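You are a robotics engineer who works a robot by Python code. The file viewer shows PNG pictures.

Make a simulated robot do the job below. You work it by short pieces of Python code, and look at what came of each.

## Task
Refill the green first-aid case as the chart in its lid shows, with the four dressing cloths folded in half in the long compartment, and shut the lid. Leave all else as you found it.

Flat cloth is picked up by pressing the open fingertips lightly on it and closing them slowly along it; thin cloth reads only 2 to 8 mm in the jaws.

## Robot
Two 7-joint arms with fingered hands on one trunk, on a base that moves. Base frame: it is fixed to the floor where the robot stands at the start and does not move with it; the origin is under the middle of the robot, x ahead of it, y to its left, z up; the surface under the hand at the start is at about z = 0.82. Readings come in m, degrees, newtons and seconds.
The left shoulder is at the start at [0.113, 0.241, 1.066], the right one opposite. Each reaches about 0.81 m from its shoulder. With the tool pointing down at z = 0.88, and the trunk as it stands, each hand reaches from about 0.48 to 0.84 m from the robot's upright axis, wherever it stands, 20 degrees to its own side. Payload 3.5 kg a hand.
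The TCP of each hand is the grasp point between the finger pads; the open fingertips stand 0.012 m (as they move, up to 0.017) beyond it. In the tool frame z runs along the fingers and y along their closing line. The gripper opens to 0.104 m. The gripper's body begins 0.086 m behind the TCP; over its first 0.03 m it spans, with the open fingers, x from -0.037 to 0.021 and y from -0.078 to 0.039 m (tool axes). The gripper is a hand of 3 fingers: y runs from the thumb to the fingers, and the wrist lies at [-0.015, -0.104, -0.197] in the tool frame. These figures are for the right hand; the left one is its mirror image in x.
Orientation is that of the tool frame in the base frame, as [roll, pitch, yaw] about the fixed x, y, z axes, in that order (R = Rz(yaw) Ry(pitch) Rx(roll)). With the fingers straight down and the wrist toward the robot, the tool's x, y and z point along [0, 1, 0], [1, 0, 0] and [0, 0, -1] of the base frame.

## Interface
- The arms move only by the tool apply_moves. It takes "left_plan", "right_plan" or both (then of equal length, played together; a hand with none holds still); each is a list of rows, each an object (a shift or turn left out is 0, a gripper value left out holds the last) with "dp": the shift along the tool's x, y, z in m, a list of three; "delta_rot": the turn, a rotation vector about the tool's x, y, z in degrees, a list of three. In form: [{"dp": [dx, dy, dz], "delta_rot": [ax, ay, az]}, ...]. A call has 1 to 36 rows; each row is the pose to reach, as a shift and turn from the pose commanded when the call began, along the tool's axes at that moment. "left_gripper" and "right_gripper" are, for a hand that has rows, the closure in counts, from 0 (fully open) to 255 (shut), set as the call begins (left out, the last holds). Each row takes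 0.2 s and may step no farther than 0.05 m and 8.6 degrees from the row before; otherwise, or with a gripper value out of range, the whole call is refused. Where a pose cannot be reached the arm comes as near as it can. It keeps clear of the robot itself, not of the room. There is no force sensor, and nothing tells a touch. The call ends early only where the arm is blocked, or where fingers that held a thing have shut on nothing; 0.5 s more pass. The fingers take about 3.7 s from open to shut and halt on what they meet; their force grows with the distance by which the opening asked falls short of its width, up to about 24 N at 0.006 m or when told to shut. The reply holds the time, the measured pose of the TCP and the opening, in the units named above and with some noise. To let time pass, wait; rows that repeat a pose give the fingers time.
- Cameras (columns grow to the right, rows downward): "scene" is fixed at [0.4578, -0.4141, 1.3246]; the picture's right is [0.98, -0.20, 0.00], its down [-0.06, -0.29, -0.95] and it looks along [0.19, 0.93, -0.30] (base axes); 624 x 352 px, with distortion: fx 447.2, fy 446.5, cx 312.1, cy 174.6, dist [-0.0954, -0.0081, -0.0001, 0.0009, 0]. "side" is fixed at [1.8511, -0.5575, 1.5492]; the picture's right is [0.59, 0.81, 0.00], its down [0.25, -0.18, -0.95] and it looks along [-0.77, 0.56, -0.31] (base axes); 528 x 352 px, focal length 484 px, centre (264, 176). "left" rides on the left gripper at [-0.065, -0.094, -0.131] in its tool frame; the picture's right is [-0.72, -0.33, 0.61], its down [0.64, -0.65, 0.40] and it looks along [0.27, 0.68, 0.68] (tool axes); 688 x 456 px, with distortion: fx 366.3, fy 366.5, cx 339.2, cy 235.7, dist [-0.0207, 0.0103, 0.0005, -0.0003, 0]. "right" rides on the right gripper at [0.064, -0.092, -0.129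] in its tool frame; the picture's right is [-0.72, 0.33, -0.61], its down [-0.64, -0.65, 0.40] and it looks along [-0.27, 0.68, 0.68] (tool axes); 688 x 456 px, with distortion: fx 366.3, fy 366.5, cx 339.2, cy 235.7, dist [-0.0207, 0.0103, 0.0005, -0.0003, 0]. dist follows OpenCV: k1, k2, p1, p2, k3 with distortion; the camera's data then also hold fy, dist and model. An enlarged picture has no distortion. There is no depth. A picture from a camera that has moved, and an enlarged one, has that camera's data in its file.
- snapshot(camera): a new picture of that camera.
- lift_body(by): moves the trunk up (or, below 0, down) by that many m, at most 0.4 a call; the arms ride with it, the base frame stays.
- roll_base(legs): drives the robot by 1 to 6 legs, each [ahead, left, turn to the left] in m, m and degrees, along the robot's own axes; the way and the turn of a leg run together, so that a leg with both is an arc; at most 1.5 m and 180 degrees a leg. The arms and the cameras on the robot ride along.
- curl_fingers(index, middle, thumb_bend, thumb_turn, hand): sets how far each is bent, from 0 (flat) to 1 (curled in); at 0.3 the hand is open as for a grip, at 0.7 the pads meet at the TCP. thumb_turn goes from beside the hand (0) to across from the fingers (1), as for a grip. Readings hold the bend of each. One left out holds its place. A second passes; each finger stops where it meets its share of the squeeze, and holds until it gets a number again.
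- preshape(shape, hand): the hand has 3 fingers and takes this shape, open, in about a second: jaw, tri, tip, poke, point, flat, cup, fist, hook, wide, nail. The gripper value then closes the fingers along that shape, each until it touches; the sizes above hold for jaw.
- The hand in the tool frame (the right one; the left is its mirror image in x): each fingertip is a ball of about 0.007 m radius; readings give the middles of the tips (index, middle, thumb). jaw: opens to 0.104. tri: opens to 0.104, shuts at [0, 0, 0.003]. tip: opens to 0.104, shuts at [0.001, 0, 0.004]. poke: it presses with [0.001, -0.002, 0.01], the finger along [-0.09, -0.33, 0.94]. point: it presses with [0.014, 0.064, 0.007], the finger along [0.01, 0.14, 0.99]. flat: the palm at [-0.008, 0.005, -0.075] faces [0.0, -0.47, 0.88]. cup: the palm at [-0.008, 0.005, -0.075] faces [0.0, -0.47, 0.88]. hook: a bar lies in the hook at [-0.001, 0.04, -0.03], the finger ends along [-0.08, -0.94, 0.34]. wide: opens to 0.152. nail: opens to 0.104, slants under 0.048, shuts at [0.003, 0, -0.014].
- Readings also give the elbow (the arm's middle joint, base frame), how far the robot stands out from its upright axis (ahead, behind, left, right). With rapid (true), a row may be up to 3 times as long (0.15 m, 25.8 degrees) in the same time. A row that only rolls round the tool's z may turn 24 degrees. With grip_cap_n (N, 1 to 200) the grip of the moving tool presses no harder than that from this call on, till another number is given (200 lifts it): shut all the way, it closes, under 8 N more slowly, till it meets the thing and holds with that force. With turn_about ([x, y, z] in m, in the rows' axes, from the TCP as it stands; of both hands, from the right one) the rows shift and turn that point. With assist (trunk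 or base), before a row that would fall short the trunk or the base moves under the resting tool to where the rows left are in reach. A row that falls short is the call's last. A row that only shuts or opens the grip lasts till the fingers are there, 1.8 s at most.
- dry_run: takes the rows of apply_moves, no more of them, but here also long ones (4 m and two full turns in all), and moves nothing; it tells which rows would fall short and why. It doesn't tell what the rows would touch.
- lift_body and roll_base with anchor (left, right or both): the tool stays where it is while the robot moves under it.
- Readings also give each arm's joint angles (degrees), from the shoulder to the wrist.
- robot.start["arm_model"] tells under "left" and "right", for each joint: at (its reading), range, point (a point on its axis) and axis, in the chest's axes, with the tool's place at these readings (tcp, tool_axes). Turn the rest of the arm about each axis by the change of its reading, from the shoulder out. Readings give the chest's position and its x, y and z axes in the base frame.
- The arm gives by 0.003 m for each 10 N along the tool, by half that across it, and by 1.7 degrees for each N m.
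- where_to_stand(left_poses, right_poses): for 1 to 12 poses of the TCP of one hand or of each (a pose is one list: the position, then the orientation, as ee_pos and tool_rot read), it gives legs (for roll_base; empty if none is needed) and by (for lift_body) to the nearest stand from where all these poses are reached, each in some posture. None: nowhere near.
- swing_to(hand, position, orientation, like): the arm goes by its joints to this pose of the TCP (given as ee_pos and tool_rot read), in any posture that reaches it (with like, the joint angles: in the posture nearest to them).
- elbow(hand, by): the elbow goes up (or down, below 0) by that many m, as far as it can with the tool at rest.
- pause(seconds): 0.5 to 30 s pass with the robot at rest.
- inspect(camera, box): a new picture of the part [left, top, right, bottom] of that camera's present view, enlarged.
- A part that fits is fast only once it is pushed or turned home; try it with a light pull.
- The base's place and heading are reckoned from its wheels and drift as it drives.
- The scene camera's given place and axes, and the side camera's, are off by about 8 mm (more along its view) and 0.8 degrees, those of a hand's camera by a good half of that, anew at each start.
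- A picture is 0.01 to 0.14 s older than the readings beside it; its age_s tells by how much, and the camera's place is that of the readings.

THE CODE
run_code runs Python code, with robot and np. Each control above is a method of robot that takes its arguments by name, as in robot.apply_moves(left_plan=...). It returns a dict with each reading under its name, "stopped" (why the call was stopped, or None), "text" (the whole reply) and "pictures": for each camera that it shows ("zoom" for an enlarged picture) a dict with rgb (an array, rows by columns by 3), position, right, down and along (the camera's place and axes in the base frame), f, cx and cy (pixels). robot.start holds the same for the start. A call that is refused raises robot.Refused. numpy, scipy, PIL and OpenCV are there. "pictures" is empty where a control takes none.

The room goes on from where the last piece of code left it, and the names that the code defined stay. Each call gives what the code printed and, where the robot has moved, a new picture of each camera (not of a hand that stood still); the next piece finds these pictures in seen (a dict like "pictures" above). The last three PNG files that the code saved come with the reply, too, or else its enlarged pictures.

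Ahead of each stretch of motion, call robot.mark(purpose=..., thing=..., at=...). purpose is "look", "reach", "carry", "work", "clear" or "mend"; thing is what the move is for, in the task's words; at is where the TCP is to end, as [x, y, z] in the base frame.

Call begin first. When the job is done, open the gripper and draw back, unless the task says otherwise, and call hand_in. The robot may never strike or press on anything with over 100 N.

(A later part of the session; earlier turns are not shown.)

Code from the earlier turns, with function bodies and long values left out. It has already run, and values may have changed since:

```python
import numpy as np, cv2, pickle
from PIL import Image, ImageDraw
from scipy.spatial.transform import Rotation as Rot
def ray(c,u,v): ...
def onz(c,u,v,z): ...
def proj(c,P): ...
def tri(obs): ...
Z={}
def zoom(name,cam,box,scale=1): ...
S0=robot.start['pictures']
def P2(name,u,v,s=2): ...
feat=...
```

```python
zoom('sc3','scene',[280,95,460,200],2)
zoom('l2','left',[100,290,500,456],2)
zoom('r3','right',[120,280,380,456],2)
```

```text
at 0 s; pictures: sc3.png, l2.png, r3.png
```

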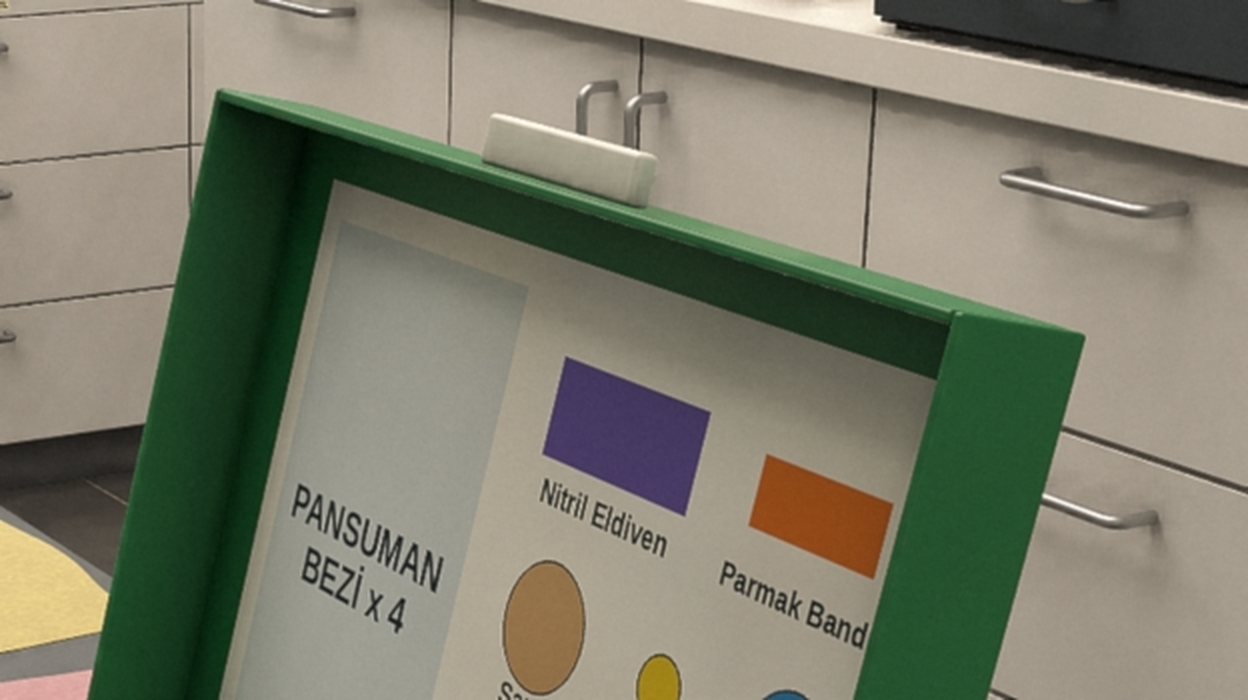

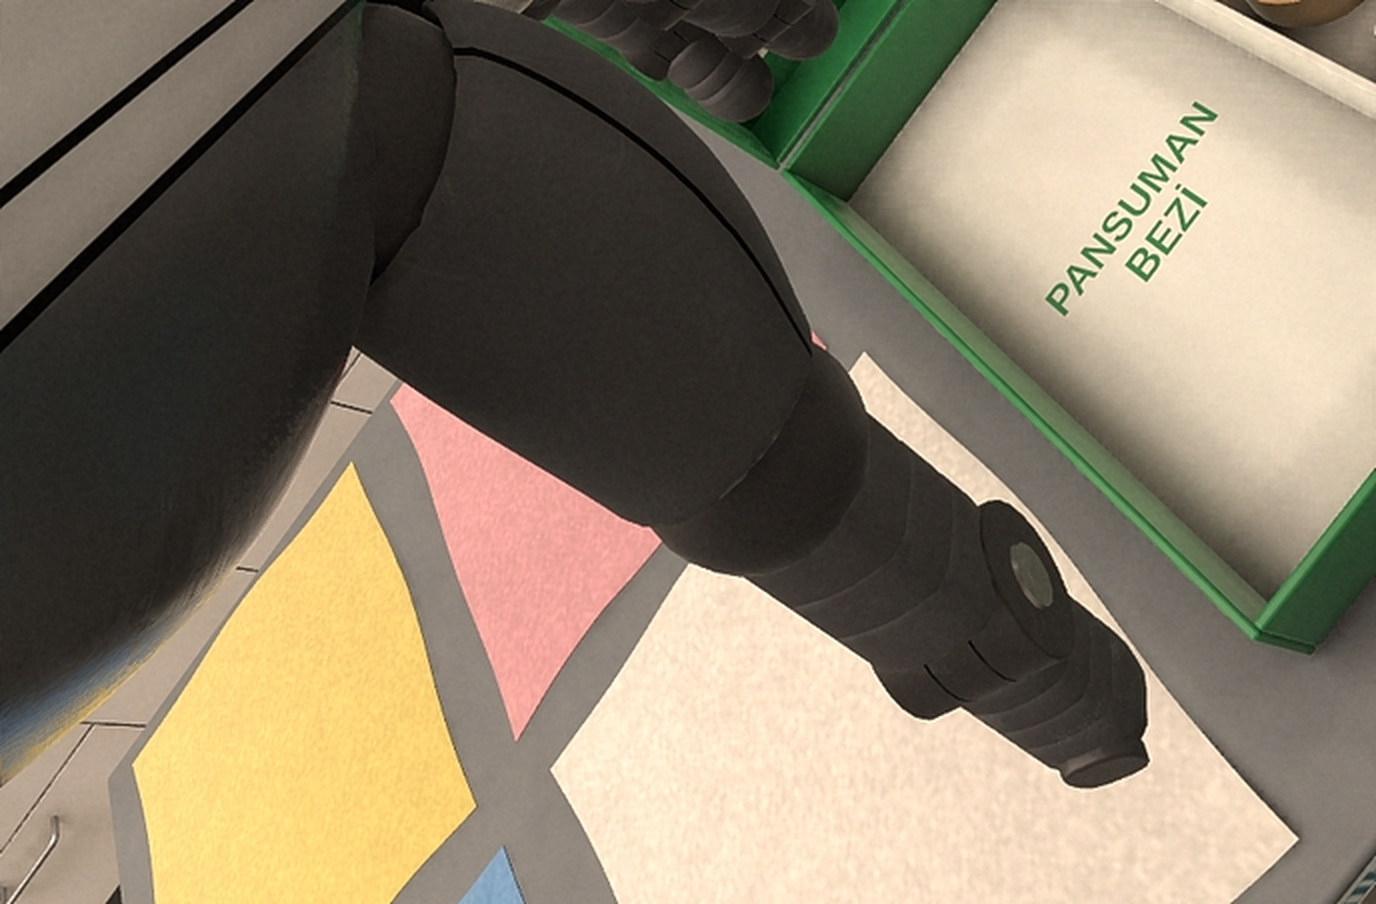

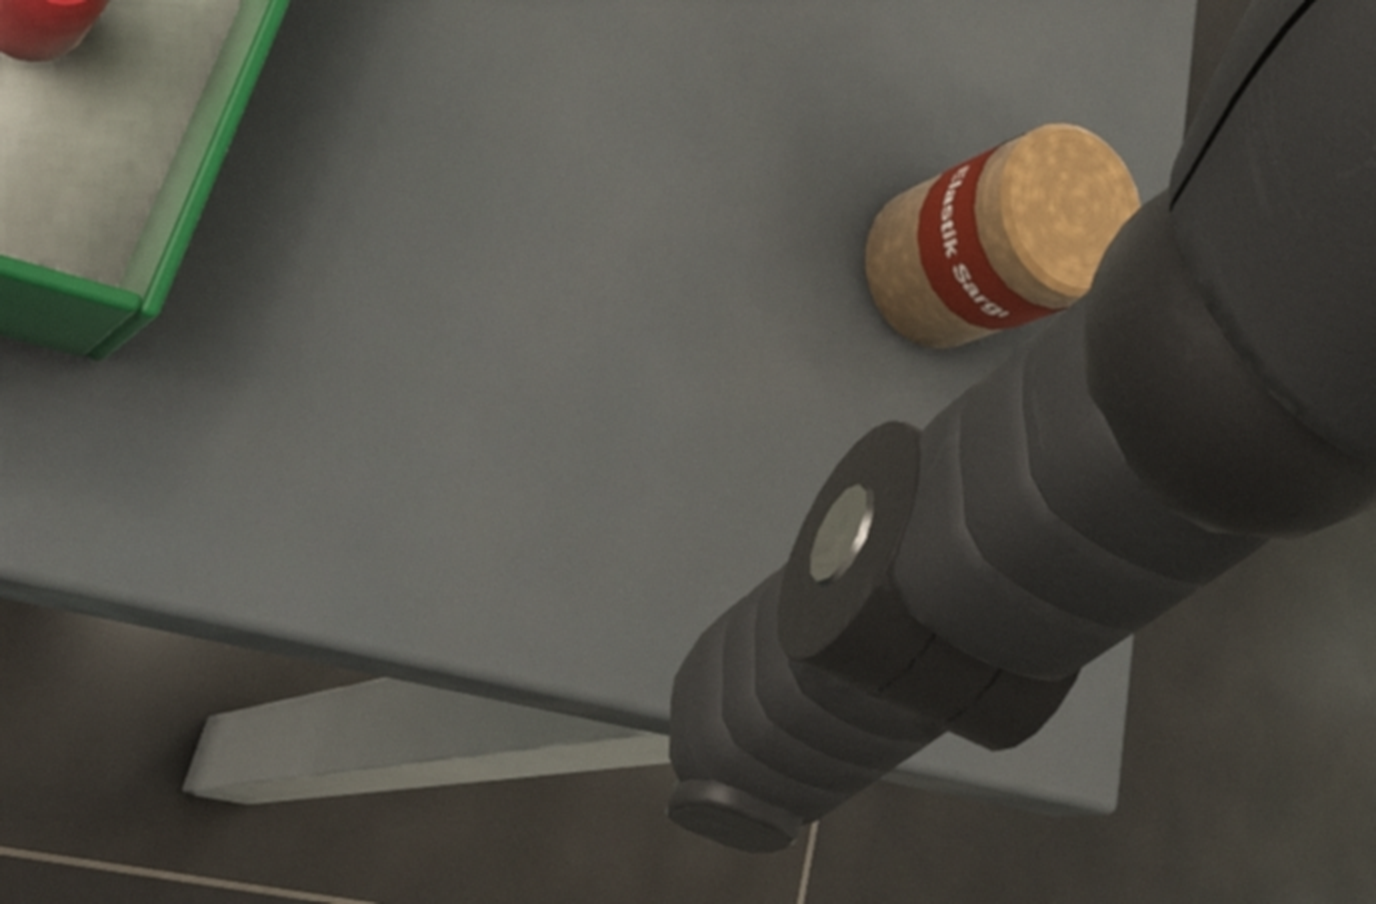

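```python
from scipy.optimize import least_squares
CAMOF={}
for n in Z: CAMOF[n]={'sc':'scene','sd':'side'}.get(n[:2], {'r':'right','l':'left'}.get(n[0]))
OBS={k:list(v) for k,v in feat.items()}
def add(pic,d):
    for k,(u,v) in d.items(): OBS.setdefault(k,[]).append((pic,u,v))
add('sc2',dict(bFL=(114,215),bBL=(573,151),bBR=(683,291),bFR=(154,377),yFL=(601,143),yBL=(993,86),yFR=(731,277),wFL=(177,412),wBL=(716,316),wFR=(267,650),pFL=(761,298),tFL=(72,212),tBL=(997,73)))
add('sd3',dict(yFL=(705,287),yBL=(979,346),yBR=(863,432),yFR=(574,362),bBL=(682,283),bBR=(539,357),wBL=(519,372),pFL=(556,376),pBL=(844,450),pBR=(686,557),tBL=(1008,341),lidIR=(149,205),lidOR=(211,236),lidIL=(505,71),cFL=(80,357)))
add('l2',dict(yBR=(352,461),yFR=(476,806),yBL=(132,765),pBL=(390,401),pFL=(516,741),wBL=(550,769),wBR=(864,351),wFR=(1299,839),bBR=(503,846),tBL=(107,770),cFLb=(1313,653)))
add('sc3',dict(lidIL=(217,90),lidIR=(955,312),lidOR=(1085,335)))
add('r2',dict(gNL=(594,124),gFL=(672,96),gFR=(846,337),gNR=(771,372),gNLb=(481,255),gNRb=(653,487),oNL=(824,581),oNR=(859,661),oFL=(977,560),oNLb=(682,697),oNRb=(717,769),flaster=(949,417),gauze=(497,725),tBR=(1045,372)))
add('sd1',dict(gNR=(692,338),gFR=(712,373),gFL=(907,342),gNL=(882,310),gFRb=(718,514),gFLb=(908,481),oNR=(487,309),oNL=(543,309),oFL=(531,380),oFR=(471,378),oFRb=(478,526),oFLb=(536,526),flaster=(687,560),gauze=(523,214),sargi=(171,188),cFR=(372,52),cFRb=(375,137),cBR=(793,199),cBRb=(795,288),teal=(607,18),white=(724,19),brown=(640,62),yellow=(732,97),peg=(523,78)))
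add('r3',dict(sargi=(1071,207),tFR=(1115,808),cFR=(153,318),cFRb=(100,359)))
add('sd4',dict(tBR=(820,597),tFR=(88,242)))
add('sc1',dict(cBRb=(1117,566),gauze=(1129,668)))
add('l1',dict(lidIL=(39,275)))
def corr(c,p):
    c2=dict(c); A=np.stack([c['right'],c['down'],c['along']],1)
    U,_,Vt=np.linalg.svd(A); A=U@Vt
    c2['position']=np.array(c['position'])+A@p[:3]
    A=A@Rot.from_rotvec(p[3:]).as_matrix()
    c2['right'],c2['down'],c2['along']=A.T
    return c2
groups={'table':[k for k in OBS if k in('tFL','tBL','tBR','tFR','cFLb','cFRb','cBRb','gNLb','gNRb','gFRb','gFLb','oNLb','oNRb','oFRb','oFLb')],
 'cloth':[k for k in OBS if len(k)==3 and k[0] in 'bywp' and k[1] in 'FB'],
 'rim':['cBR','cBL','cFL','cFR'],'ring':['yellow','brown','tan','white','teal','blue'],
 'gtop':['gNL','gNR','gFL','gFR'],'otop':['oNL','oNR','oFL','oFR'],'lid':['lidIL','lidIR']}
cams=['scene','side','left','right']
names=list(OBS); gn=list(groups)
def init(k):
    o=[P2(*x) for x in OBS[k]]
    return tri(o)[0] if len(o)>1 else onz(*o[0],0.82 if k!='oFR' else 0.88)
x0=np.concatenate([np.zeros(24),[0.82,0.821,0.87,0.845,0.88,0.88,1.14]]+[init(k) for k in names])
def res(x,verbose=False):
    cp={c:x[6*i:6*i+6] for i,c in enumerate(cams)}; gz=dict(zip(gn,x[24:31])); pts=dict(zip(names,x[31:].reshape(-1,3)))
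    CC={n:corr(Z[n],cp[CAMOF[n]]) for n in CAMOF}
    r=[]
    for k in names:
        for pic,u,v in OBS[k]:
            c,uu,vv=P2(pic,u,v); e=(proj(CC[pic],pts[k])[0]-[uu,vv])*S0[CAMOF[pic]]['f']/c['f']
            if verbose and np.abs(e).max()>0.6: print(k,pic,e)
            r+=list(e/0.35)
    for c in cams:
        s=1 if c in('scene','side') else .55
        r+=list(cp[c][:3]/(np.array([.005,.005,.008])*s))+list(cp[c][3:]/np.radians(.5*s))
    for g in gn:
        for k in groups[g]: r.append((pts[k][2]-gz[g])/0.0006)
    r.append((gz['cloth']-gz['table']-0.001)/0.0005); r.append((gz['table']-0.82)/0.005)
    return np.array(r)
sol=least_squares(res,x0,loss='soft_l1',x_scale=0.01)
res(sol.x,True)
CP={c:sol.x[6*i:6*i+6] for i,c in enumerate(cams)}; GZ=dict(zip(gn,sol.x[24:31])); PT=dict(zip(names,sol.x[31:].reshape(-1,3)))
for c in cams: print(c,CP[c][:3],np.degrees(CP[c][3:]))
print(GZ)
e=PT['cFL']-PT['cFR']+PT['cBL']-PT['cBR']; print('case ang',np.degrees(np.arctan2(-e[0],e[1])))
e=PT['tFL']-PT['tFR']+PT['tBL']-PT['tBR']; TH=np.arctan2(-e[0],e[1]); print('table ang',np.degrees(TH))
RT=Rot.from_euler('z',TH).as_matrix()
for k in names: print(k,PT[k],RT.T@PT[k])
```

```text
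yellow r1 [0.2728 1.1616]
yellow l1 [-0.1451  1.2362]
brown l1 [0.1954 0.7582]
blue sc1 [-0.6481  0.4284]
pur_BL sc1 [0.6836 0.2523]
pur_BL l1 [ 0.6784 -0.4381]
pur_FR sc1 [-1.1726  0.2952]
pur_FR l1 [-1.7651 -0.1157]
or_BL l1 [0.2238 0.6156]
tBL sc2 [ 0.7148 -0.0312]
scene [ 0.0055  0.0156 -0.0047] [-0.3721 -0.2764 -0.0885]
side [-0.0047  0.0042  0.0148] [-0.12    0.3198 -0.2067]
left [-0.0028  0.0012 -0.0001] [-0.0636 -0.009  -0.1026]
right [ 0.0021 -0.0007 -0.0044] [ 0.1924 -0.001  -0.0251]
{'table': np.float64(0.8182482018119439), 'cloth': np.float64(0.8190249711584755), 'rim': np.float64(0.8671458518874195), 'ring': np.float64(0.8444833991609749), 'gtop': np.float64(0.8841304038810783), 'otop': np.float64(0.887334741211393), 'lid': np.float64(1.144374708790737)}
case ang 16.94203611343119
table ang 16.868658433230742
peg [0.483  0.1737 0.854 ] [0.5127 0.0261 0.854 ]
yellow [0.5459 0.2626 0.8447] [0.5987 0.0929 0.8447]
brown [0.4778 0.2469 0.8448] [0.5289 0.0976 0.8448]
tan [0.5248 0.3279 0.8443] [0.5973 0.1615 0.8443]
white [0.4573 0.3137 0.8442] [0.5287 0.1675 0.8442]
teal [0.4188 0.261  0.8445] [0.4765 0.1283 0.8445]
blue [0.5636 0.1995 0.8444] [0.5972 0.0274 0.8444]
divb [0.6348 0.4041 0.8615] [0.7248 0.2025 0.8615]
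cBR [0.7016 0.1975 0.8674] [ 0.7287 -0.0146  0.8674]
cBL [0.5913 0.5615 0.867 ] [0.7288 0.3657 0.867 ]
cFL [0.3189 0.477  0.8671] [0.4436 0.364  0.8671]
pur_BL [0.6124 0.3834 0.8415] [0.6973 0.1892 0.8415]
pur_FR [0.5913 0.2815 0.8446] [0.6475 0.0978 0.8446]
or_BL [0.639  0.27   0.8438] [0.6898 0.073  0.8438]
bFL [0.1256 1.032  0.819 ] [0.4197 0.9512 0.819 ]
bBL [0.3667 1.0939 0.8192] [0.6684 0.9404 0.8192]
bBR [0.4295 0.8563 0.8189] [0.6595 0.6948 0.8189]
bFR [0.1883 0.7929 0.819 ] [0.4103 0.7042 0.819 ]
yFL [0.3827 1.1059 0.819 ] [0.6871 0.9472 0.819 ]
yBL [0.6214 1.1773 0.8187] [0.9363 0.9463 0.8187]
yFR [0.454  0.8709 0.8189] [0.6872 0.7017 0.8189]
wFL [0.2059 0.7489 0.819 ] [0.4144 0.6569 0.819 ]
wBL [0.446  0.8184 0.819 ] [0.6643 0.6538 0.819 ]
wFR [0.2784 0.5134 0.8191] [0.4154 0.4105 0.8191]
pFL [0.4684 0.8376 0.819 ] [0.6913 0.6656 0.819 ]
tFL [0.1015 1.044  0.8182] [0.4001 0.9696 0.8182]
tBL [0.6306 1.2051 0.8186] [0.9531 0.9703 0.8186]
yBR [0.6934 0.9412 0.8189] [0.9367 0.6995 0.8189]
pBL [0.7101 0.9    0.8192] [0.9407 0.6552 0.8192]
pBR [0.7725 0.662  0.819 ] [0.9313 0.4094 0.819 ]
lidIR [0.7675 0.218  1.1445] [ 0.7977 -0.0141  1.1445]
lidOR [0.8079 0.2292 1.1345] [ 0.8396 -0.0151  1.1345]
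lidIL [0.6577 0.5829 1.1442] [0.7986 0.367  1.1442]
wBR [0.5181 0.5833 0.819 ] [0.665  0.4078 0.819 ]
cFLb [0.3195 0.479  0.8182] [0.4448 0.3657 0.8182]
gNL [0.8402 0.1499 0.8837] [ 0.8475 -0.1004  0.8837]
gFL [0.8726 0.1396 0.8844] [ 0.8756 -0.1196  0.8844]
gFR [0.8469 0.0603 0.8846] [ 0.828  -0.1881  0.8846]
gNR [0.8138 0.0717 0.8839] [ 0.7996 -0.1676  0.8839]
gNLb [0.8427 0.1498 0.8182] [ 0.8499 -0.1012  0.8182]
gNRb [0.8185 0.0701 0.8182] [ 0.8036 -0.1704  0.8182]
oNL [0.7616 0.0297 0.8873] [ 0.7374 -0.1926  0.8873]
oNR [0.7477 0.0106 0.8873] [ 0.7187 -0.2068  0.8873]
oFL [ 0.8112 -0.0048  0.8873] [ 0.7749 -0.24    0.8873]
oNLb [0.7623 0.0292 0.8182] [ 0.7379 -0.1932  0.8182]
oNRb [0.7502 0.0098 0.8182] [ 0.7208 -0.2084  0.8182]
flaster [0.9052 0.011  0.8457] [ 0.8694 -0.2522  0.8457]
gauze [0.6608 0.0758 0.8771] [ 0.6544 -0.1192  0.8771]
tBR [ 1.0004 -0.0186  0.8182] [ 0.9519 -0.3081  0.8182]
gFRb [0.8465 0.062  0.8182] [ 0.8281 -0.1863  0.8182]
gFLb [0.8721 0.1415 0.8182] [ 0.8756 -0.1177  0.8182]
oFR [ 0.7956 -0.0235  0.8873] [ 0.7545 -0.2533  0.8873]
oFRb [ 0.7958 -0.0236  0.8182] [ 0.7547 -0.2535  0.8182]
oFLb [ 0.81   -0.0041  0.8182] [ 0.7739 -0.239   0.8182]
sargi [ 0.5702 -0.0552  0.8923] [ 0.5296 -0.2183  0.8923]
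cFR [0.4303 0.1132 0.867 ] [ 0.4446 -0.0166  0.867 ]
cFRb [0.4312 0.1133 0.8182] [ 0.4455 -0.0167  0.8182]
cBRb [0.7021 0.1967 0.8183] [ 0.729  -0.0155  0.8183]
tFR [ 0.4733 -0.1781  0.8182] [ 0.4013 -0.3078  0.8182]
at 0 s; pictures: none, as the robot has not moved
```

```python
def CZ(n): return corr(Z[n],CP[CAMOF[n]])
def T(p): return RT.T@np.array(p,float)
def B(p): return RT@np.array(p,float)
def oz(n,u,v,z,s=2): return T(onz(CZ(n),(u+.5)/s-.5,(v+.5)/s-.5,z))
ZT=0.8183
def cyl_pts(c,r,z,n=60):
    t=np.linspace(0,2*np.pi,n); return np.stack([c[0]+r*np.cos(t),c[1]+r*np.sin(t),z+0*t],1)@RT.T
def pj(n,Pb,s=2): return (proj(CZ(n),Pb)+.5)*s-.5
# bottles: body left,right, lowest row, top row, cap left, right
bot={'brown':(192,282,547,314,209,267),'blue':(408,534,451,190,439,511),'teal':(553,680,593,375,555,680),'yellow':(679,749,399,205,683,758)}
BOT={}
for k,(l,r_,lo,top,cl,cr) in bot.items():
    def f(x):
        a,b,r,h,rc=x
        m=pj('sd2',cyl_pts((a,b),r,ZT+0.02)); lw=pj('sd2',cyl_pts((a,b),r*0.92,ZT)); t=pj('sd2',cyl_pts((a,b),rc,ZT+h))
        return [m[:,0].min()-l,m[:,0].max()-r_,lw[:,1].max()-lo,t[:,1].min()-top,(t[:,0].max()-t[:,0].min())-(cr-cl)]
    p=oz('sd2',(l+r_)/2,lo,ZT)
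    s=least_squares(f,[p[0],p[1],.02,.07,.01]); BOT[k]=s.x; print(k,s.x)
for k,(l,r_,lo,top,cl,cr) in {'sargi':(121,231,356,168,116,226),'gauze':(487,563,338,199,485,560),'flaster':(626,748,654,526,625,748)}.items():
    def f(x):
        a,b,r,h,rc=x
        m=pj('sd1',cyl_pts((a,b),r,ZT+0.02)); lw=pj('sd1',cyl_pts((a,b),r*0.95,ZT)); t=pj('sd1',cyl_pts((a,b),rc,ZT+h))
        return [m[:,0].min()-l,m[:,0].max()-r_,lw[:,1].max()-lo,t[:,1].min()-top,(t[:,0].max()-t[:,0].min())-(cr-cl)]
    p=oz('sd1',(l+r_)/2,lo,ZT)
    s=least_squares(f,[p[0],p[1],.02,.07,.01]); BOT[k]=s.x; print(k,s.x)
# rings: outer l,r / inner l,r in sc1
for k,(ol,orr,il,ir) in {'tan':(524,668,536,657),'white':(369,484,381,472),'teal':(257,388,270,375),'brown':(435,541,447,529),'yellow':(623,711,634,699),'blue':(673,817,686,804),'peg':(480,547,490,537)}.items():
    c=T(PT[k]); w=pj('sc1',cyl_pts(c,0.02,c[2])); sc=0.04/(w[:,0].max()-w[:,0].min()); print(k,'OD',(orr-ol)*sc,'ID',(ir-il)*sc)
for n,pts in {'purple':[(220,166),(438,281),(389,347),(155,226)],'orange':[(483,314),(623,387),(592,434),(448,372)]}.items():
    print(n,[oz('r1',u,v,0.8445) for u,v in pts])
print('floor', oz('sc1',1117,566,ZT))
for nm,cam,u,v in [('counter toe','scene',370,270,),('counter toe','right',365,190),('rear cabinet','side',0,340),('rear cabinet','side',90,295),('fridge','side',215,215),('bin','side',412,182),('cab','side',372,162)]:
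    print(nm,T(onz(corr(S0[cam],CP[cam]),u,v,0.0)))
Image.fromarray(S0['side']['rgb']).resize((1584,1056),Image.LANCZOS).save('a.png')
Image.fromarray(S0['scene']['rgb']).resize((1560,880),Image.LANCZOS).save('b.png')
Image.fromarray(S0['right']['rgb']).resize((1376,912),Image.LANCZOS).save('c.png')
```

```text
brown [0.7911 0.1542 0.0142 0.07   0.0091]
blue [0.8101 0.2637 0.0207 0.0796 0.0117]
teal [0.8999 0.2038 0.0196 0.0566 0.0192]
yellow [0.8584 0.3406 0.0117 0.0607 0.0124]
sargi [ 0.5267 -0.2184  0.0248  0.0714  0.0245]
gauze [ 0.648  -0.1137  0.0176  0.0543  0.0172]
flaster [ 0.8693 -0.2524  0.0239  0.0277  0.0241]
tan OD 0.05796776775627133 ID 0.04870902707297799
white OD 0.04446609190103747 ID 0.0351862118521253
teal OD 0.04677658417393057 ID 0.03749268197147106
brown OD 0.03828150940298818 ID 0.02961399784004746
yellow OD 0.03316766272528514 ID 0.024498841785721977
blue OD 0.050608590654798856 ID 0.04147092845323795
peg OD 0.022023554520874362 ID 0.01544935914150888
purple [array([0.695 , 0.1876, 0.8445]), array([0.6943, 0.0962, 0.8445]), array([0.6477, 0.098 , 0.8445]), array([0.6513, 0.1897, 0.8445])]
orange [array([0.689 , 0.0732, 0.8445]), array([0.6887, 0.0027, 0.8445]), array([0.6536, 0.0066, 0.8445]), array([0.6494, 0.0732, 0.8445])]
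floor [ 0.7287 -0.0159  0.8183]
counter toe [1.692  1.3057 0.    ]
counter toe [ 1.85   -0.9659  0.    ]
rear cabinet [-0.6722 -0.2124  0.    ]
rear cabinet [-0.6729  0.3038  0.    ]
fridge [-0.9021  1.6326  0.    ]
bin [0.076  3.4347 0.    ]
cab [-0.5349  3.8375  0.    ]
at 0 s; pictures: a.png, b.png, c.png
```

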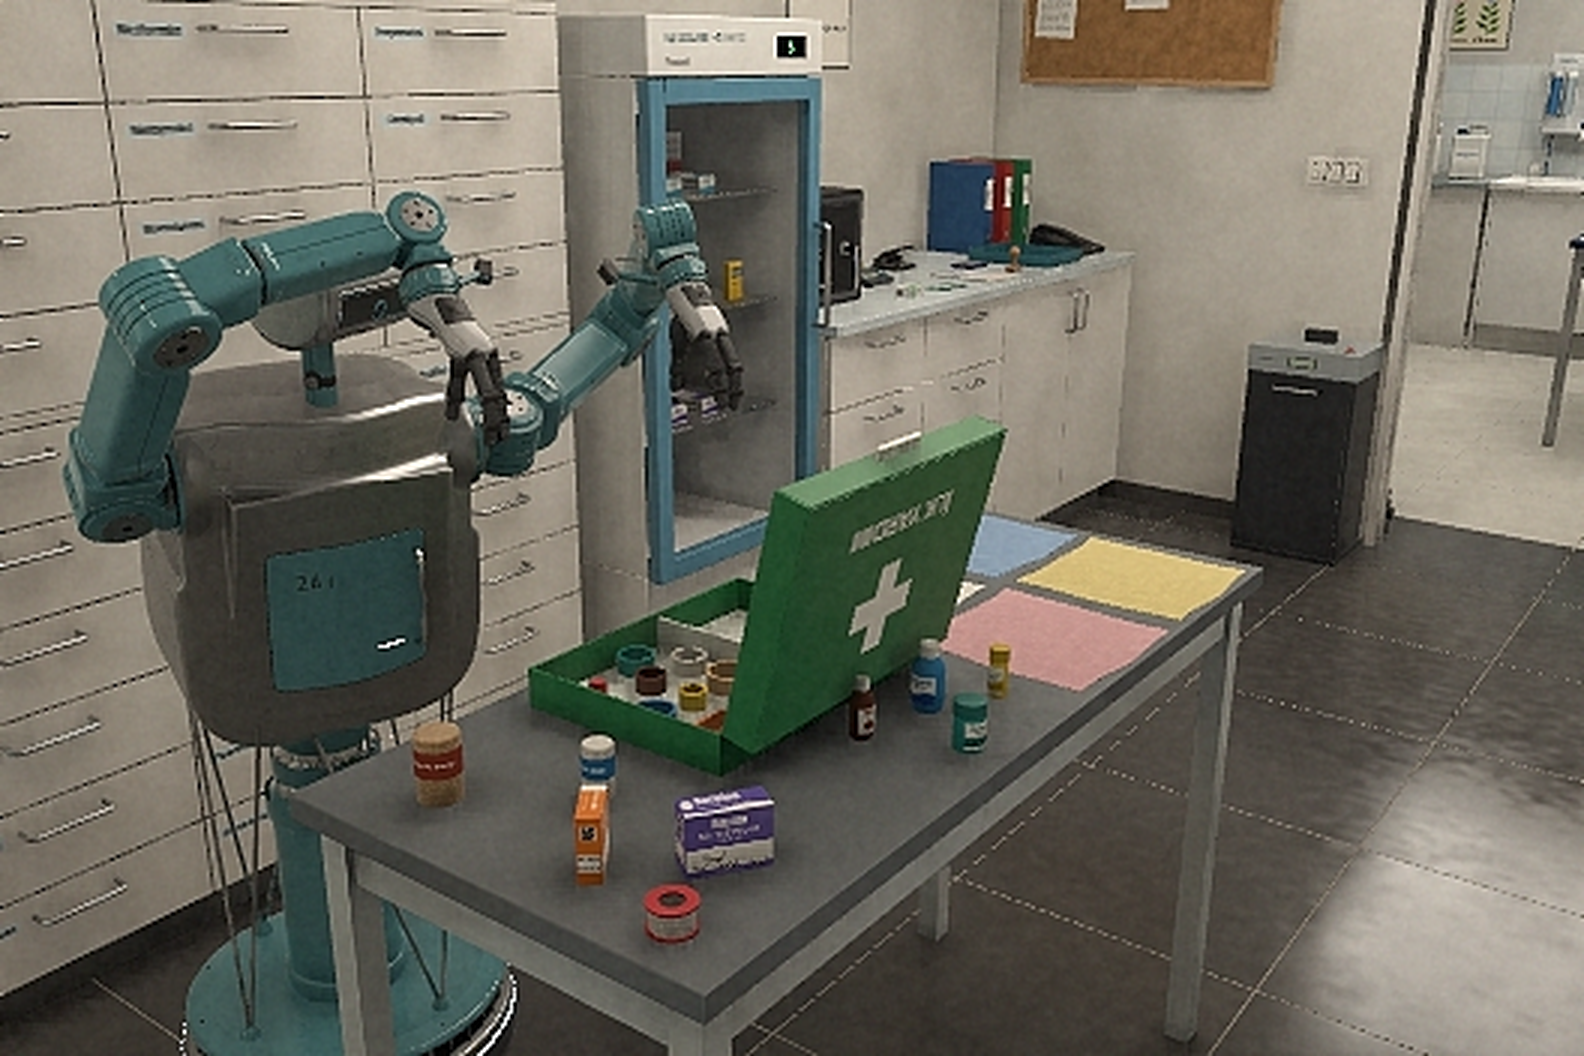

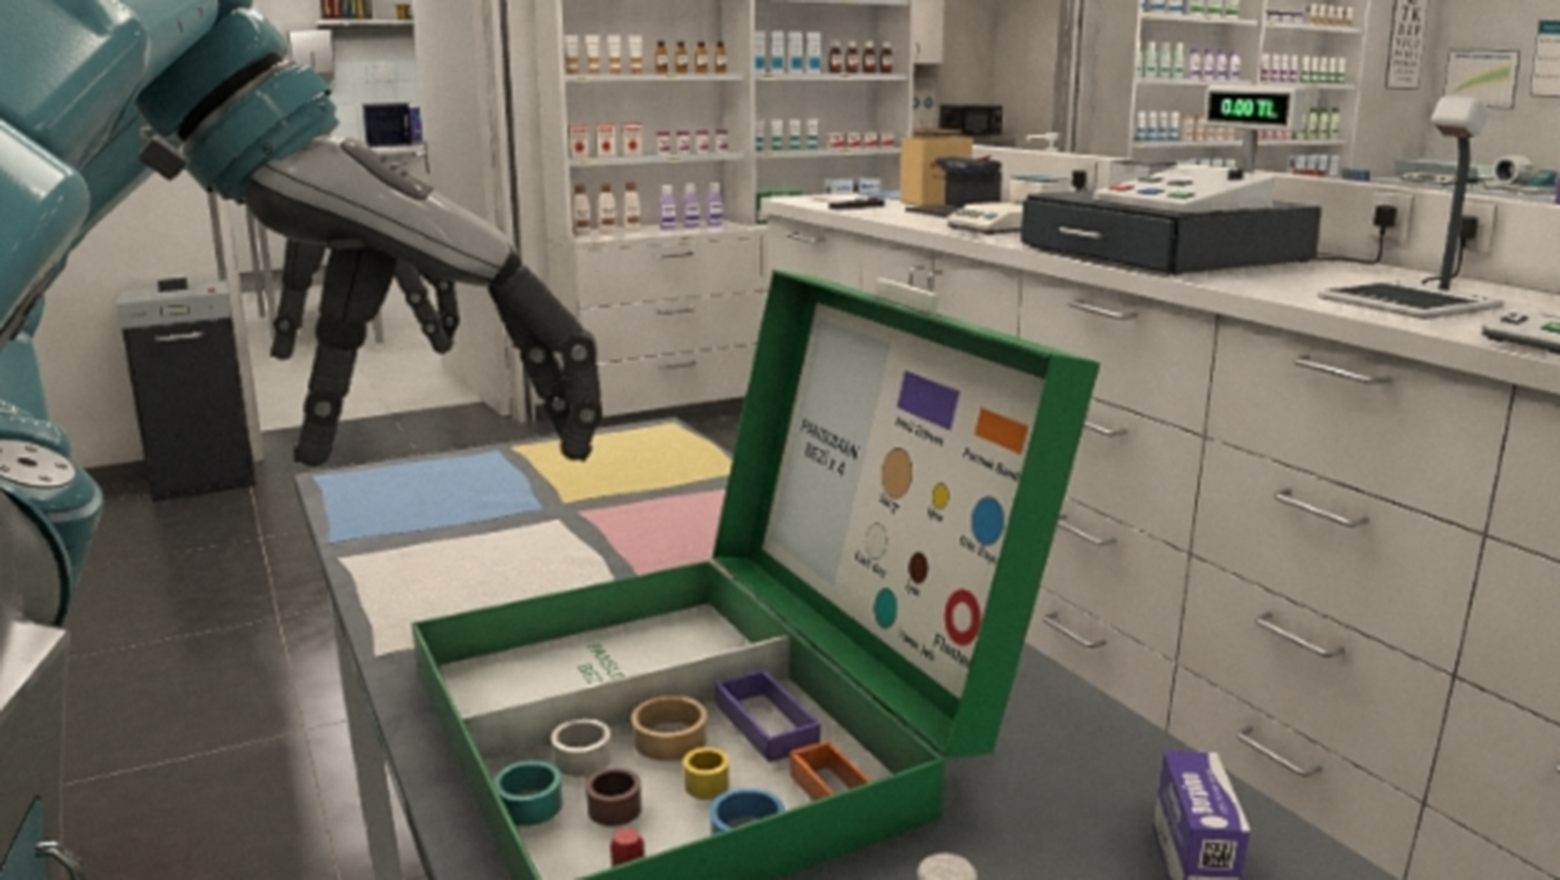

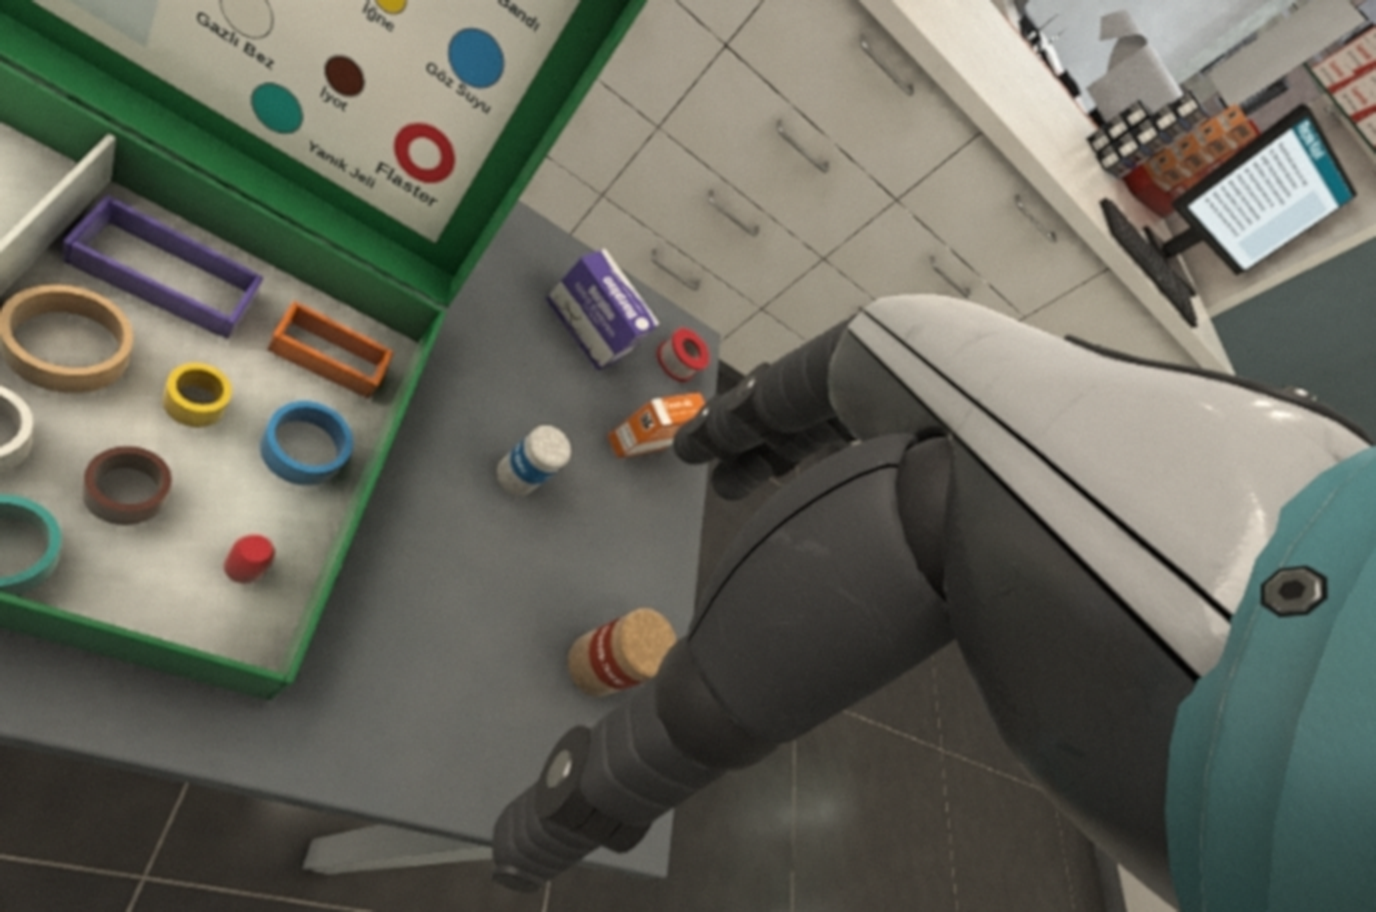

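```python
import time
zoom('sd5','side',[0,50,270,230],2); CAMOF['sd5']='side'
zoom('sd6','side',[30,170,290,352],2); CAMOF['sd6']='side'
zoom('sc4','scene',[0,0,340,192],2); CAMOF['sc4']='scene'
cs=corr(S0['side'],CP['side'])
def mirror_tri(c,pR,pL):
    o1,d1=ray(c,*pR); o2,d2=ray(c,*pL); M=np.diag([1,-1,1]); o2=M@o2; d2=M@d2
    A=sum(np.eye(3)-np.outer(d,d) for d in(d1,d2)); b=sum((np.eye(3)-np.outer(d,d))@o for o,d in((o1,d1),(o2,d2)))
    return np.linalg.solve(A,b)
print(mirror_tri(cs,(265/3,556/3),(422/3,530/3)),mirror_tri(cs,(272/3,690/3),(425/3,645/3)))
print(robot.where_to_stand(right_poses=[[0.905,0.011,0.84,180,0,90]])['text'])
print(robot.dry_run(right_plan=[{'dp':[-0.064,0.5,0.32]}])['text'])
print(robot.dry_run(right_plan=[{'dp':[-0.3,0.55,0.32]}])['text'])
```

```text
[ 0.1847 -0.0963  0.9734] [ 0.1583 -0.0997  0.8009]
legs: [[0.15, 0.0, 0.0], [0.0, 0.0, 30.0]]
by: 0.0
right hand would fall short: row 1 (row 1: the arm is stretched; short by 0.2 m and 0.0 degrees; no clear posture reaches the last pose from here; it does with the base 0.2 m ahead and 0.0 to the left; with assist the robot looks for a place from which the rows are in reach)
right fingertips at the last pose, as now bent (base frame): [[0.96, 0.017, 0.836], [0.961, 0.0, 0.835], [0.843, 0.011, 0.837]]
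right hand would fall short: row 1 (row 1: the arm is stretched; short by 0.208 m and 0.0 degrees; no clear posture reaches the last pose from here; it does with the base 0.2 m ahead and 0.0 to the left; with assist the robot looks for a place from which the rows are in reach)
right fingertips at the last pose, as now bent (base frame): [[1.009, -0.219, 0.835], [1.01, -0.236, 0.834], [0.892, -0.225, 0.837]]
at 0 s; pictures: scene, side, sd5.png, sd6.png, sc4.png
```

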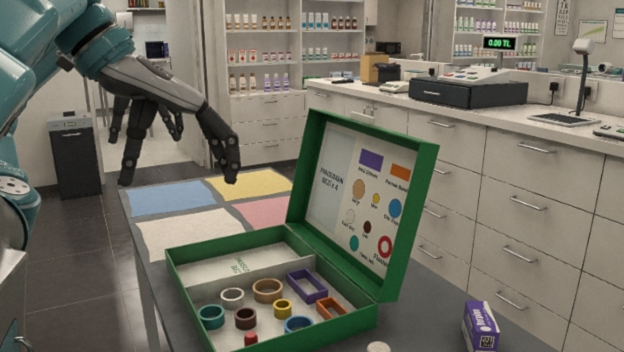

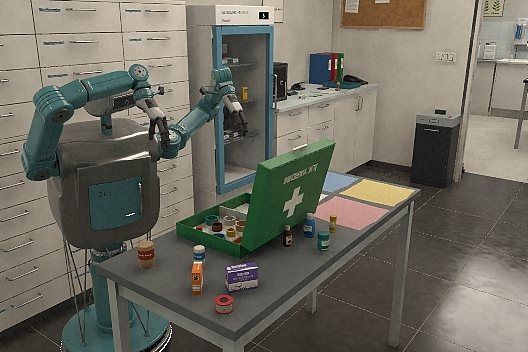

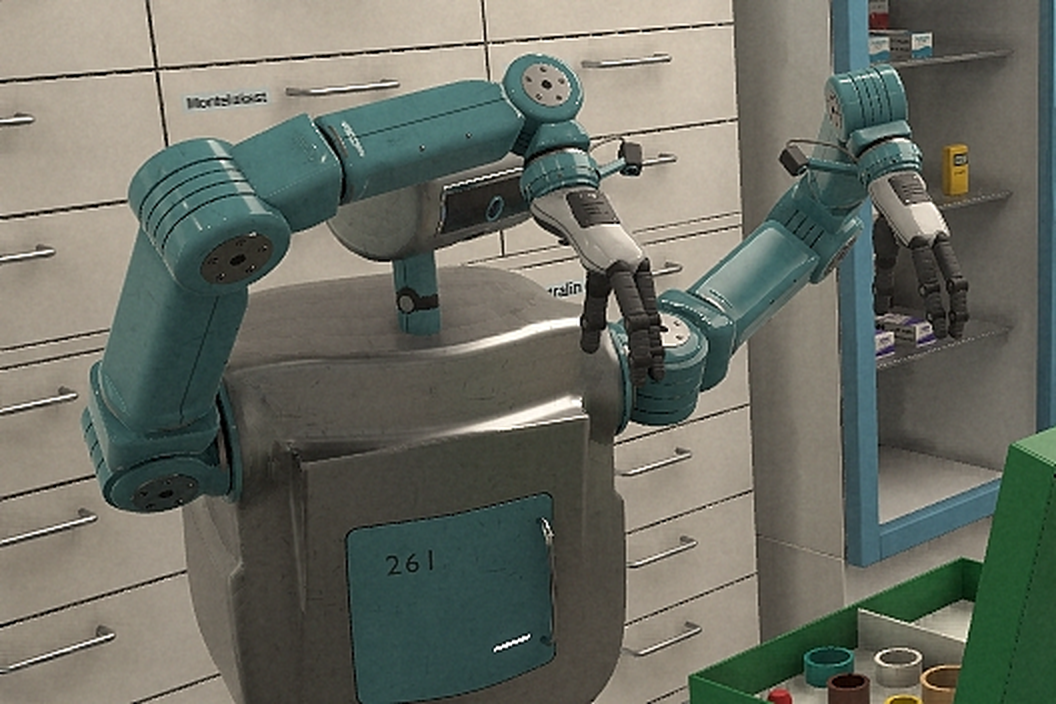

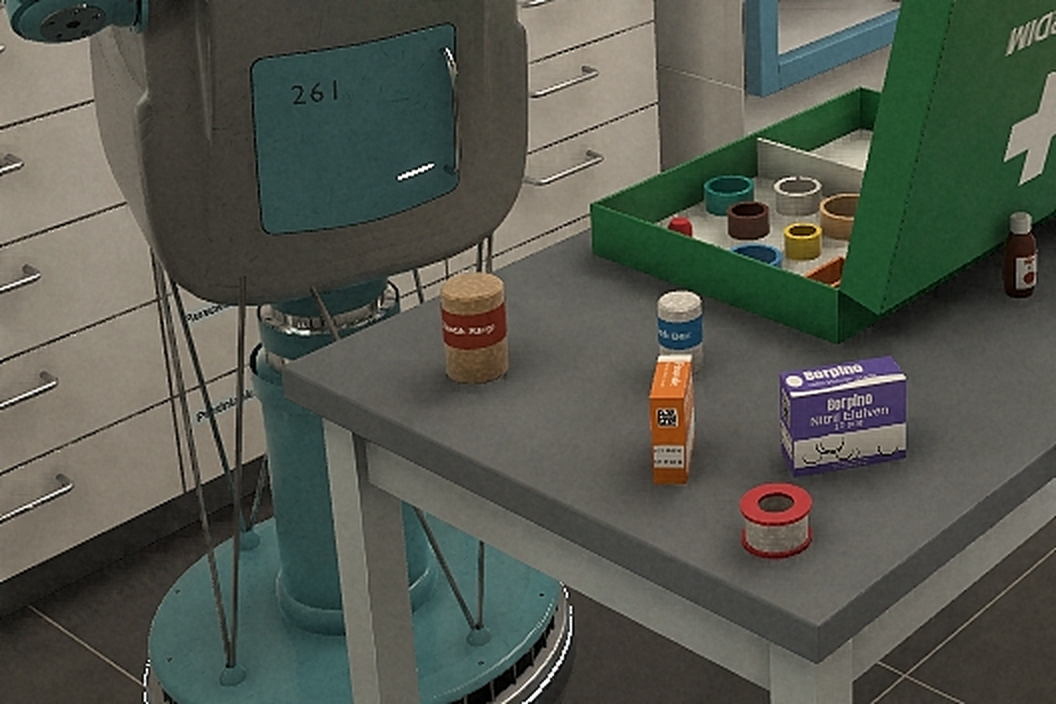

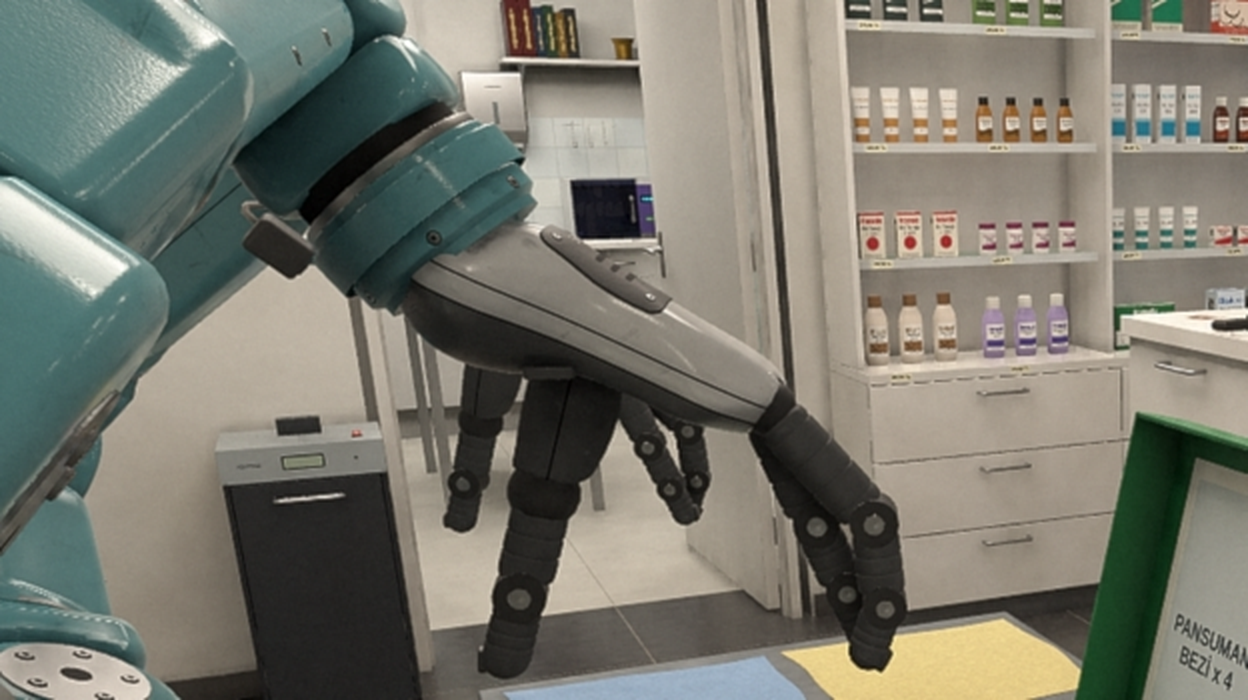

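```python
AM=robot.start['arm_model']
def rod(a,t):
    K=np.array([[0,-a[2],a[1]],[a[2],0,-a[0]],[-a[1],a[0],0]]); return np.eye(3)+np.sin(t)*K+(1-np.cos(t))*K@K
def orth(A):
    U,_,Vt=np.linalg.svd(A); return U@Vt
ARM={}
for h in('left','right'):
    m=AM[h]; ax=np.array(m['axis']); ax/=np.linalg.norm(ax,axis=1)[:,None]
    ARM[h]=dict(q0=np.radians(m['at']),lo=np.radians(np.array(m['range'])[:,0]),hi=np.radians(np.array(m['range'])[:,1]),p=np.array(m['point']),ax=ax,tcp=np.array(m['tcp']),R=orth(np.array(m['tool_axes']).T))
def fk(h,q):
    m=ARM[h]; R=np.eye(3); t=np.zeros(3); P=[];A=[]
    for i in range(7):
        P.append(R@m['p'][i]+t); A.append(R@m['ax'][i])
        Ri=rod(m['ax'][i],q[i]-m['q0'][i]); t=t+R@(m['p'][i]-Ri@m['p'][i]); R=R@Ri
    return R@m['tcp']+t,R@m['R'],np.array(P),np.array(A)
def logR(R):
    w=np.array([R[2,1]-R[1,2],R[0,2]-R[2,0],R[1,0]-R[0,1]])/2; s=np.linalg.norm(w); c=(np.trace(R)-1)/2
    if s<1e-9: return w if c>0 else Rot.from_matrix(R).as_rotvec()
    return w/s*np.arctan2(s,c)
def ik(h,p,R,q,it=60,mid=0.05):
    m=ARM[h]; q=q.copy(); cen=(m['lo']+m['hi'])/2; hw=(m['hi']-m['lo'])/2
    for k in range(it):
        pp,RR,P,A=fk(h,q); e=np.r_[p-pp,0.3*logR(R@RR.T)]
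        if np.linalg.norm(e)<2e-4 and k>3: break
        J=np.vstack([np.cross(A,pp-P).T,0.3*A.T]); w=np.ones(7)
        for _ in range(2):
            Jw=J*w; Ji=Jw.T@np.linalg.inv(Jw@Jw.T+1e-4*np.eye(6))
            g=-mid*((q-cen)/hw)**5*(k<it-15)
            dq=w*(Ji@e+(np.eye(7)-Ji@Jw)@g)
            bad=((q+dq>m['hi'])|(q+dq<m['lo']))&(w>0)
            if not bad.any(): break
            w[bad]=0
        n=np.abs(dq).max()
        if n>0.3: dq*=0.3/n
        q=np.clip(q+dq,m['lo']+.01,m['hi']-.01)
    pp,RR,P,A=fk(h,q)
    return q,np.linalg.norm(np.r_[p-pp,0.3*logR(R@RR.T)])
# hand outline in tool y,z from the scene view
c=CZ('sc4'); p0=np.array(robot.start['right_ee_pos'])
def yz(u,v,x=0):
    o,d=ray(c,u/2-.25,v/2-.25); p=o+d*(p0[1]+x-o[1])/d[1]; return (round(p[0]-p0[0],4),round(p0[2]-p[2],4))
for n,(u,v,x) in dict(thumbtip=(505,678,0),thumbIP=(517,598,-.008),thumbMCP=(545,497,0),thumb_base=(570,380,0),midtip=(872,670,-.011),midDIP=(884,609,-.019),midPIP=(875,523,-.019),midMCP=(775,410,-.015),back=(660,290,-.01),back2=(540,225,-.01),heel=(420,340,-.01),cuffT=(535,195,-.01),cuffB=(340,295,-.01),cam=(278,247,.064),thL=(490,600,0),thR=(547,605,0),pipL=(852,523,-.011),pipR=(900,523,-.011)).items(): print(n,yz(u,v,x))
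zoom('z1','scene',[175,215,275,330],2); CAMOF['z1']='scene'
zoom('z2','scene',[245,262,360,340],2); CAMOF['z2']='scene'
zoom('z3','right',[0,135,130,305],2); CAMOF['z3']='right'
```

```text
thumbtip (np.float64(-0.0557), np.float64(0.0134))
thumbIP (np.float64(-0.047), np.float64(-0.0157))
thumbMCP (np.float64(-0.0363), np.float64(-0.0464))
thumb_base (np.float64(-0.0247), np.float64(-0.0832))
midtip (np.float64(0.0627), np.float64(0.015))
midDIP (np.float64(0.0677), np.float64(-0.0085))
midPIP (np.float64(0.0664), np.float64(-0.0374))
midMCP (np.float64(0.0376), np.float64(-0.0741))
back (np.float64(0.006), np.float64(-0.111))
back2 (np.float64(-0.0263), np.float64(-0.1304))
heel (np.float64(-0.0641), np.float64(-0.0976))
cuffT (np.float64(-0.0267), np.float64(-0.1389))
cuffB (np.float64(-0.0842), np.float64(-0.1111))
cam (np.float64(-0.1224), np.float64(-0.121))
thL (np.float64(-0.057), np.float64(-0.0133))
thR (np.float64(-0.0398), np.float64(-0.0107))
pipL (np.float64(0.0591), np.float64(-0.0359))
pipR (np.float64(0.0746), np.float64(-0.0352))
at 0 s; pictures: z1.png, z2.png, z3.png
```

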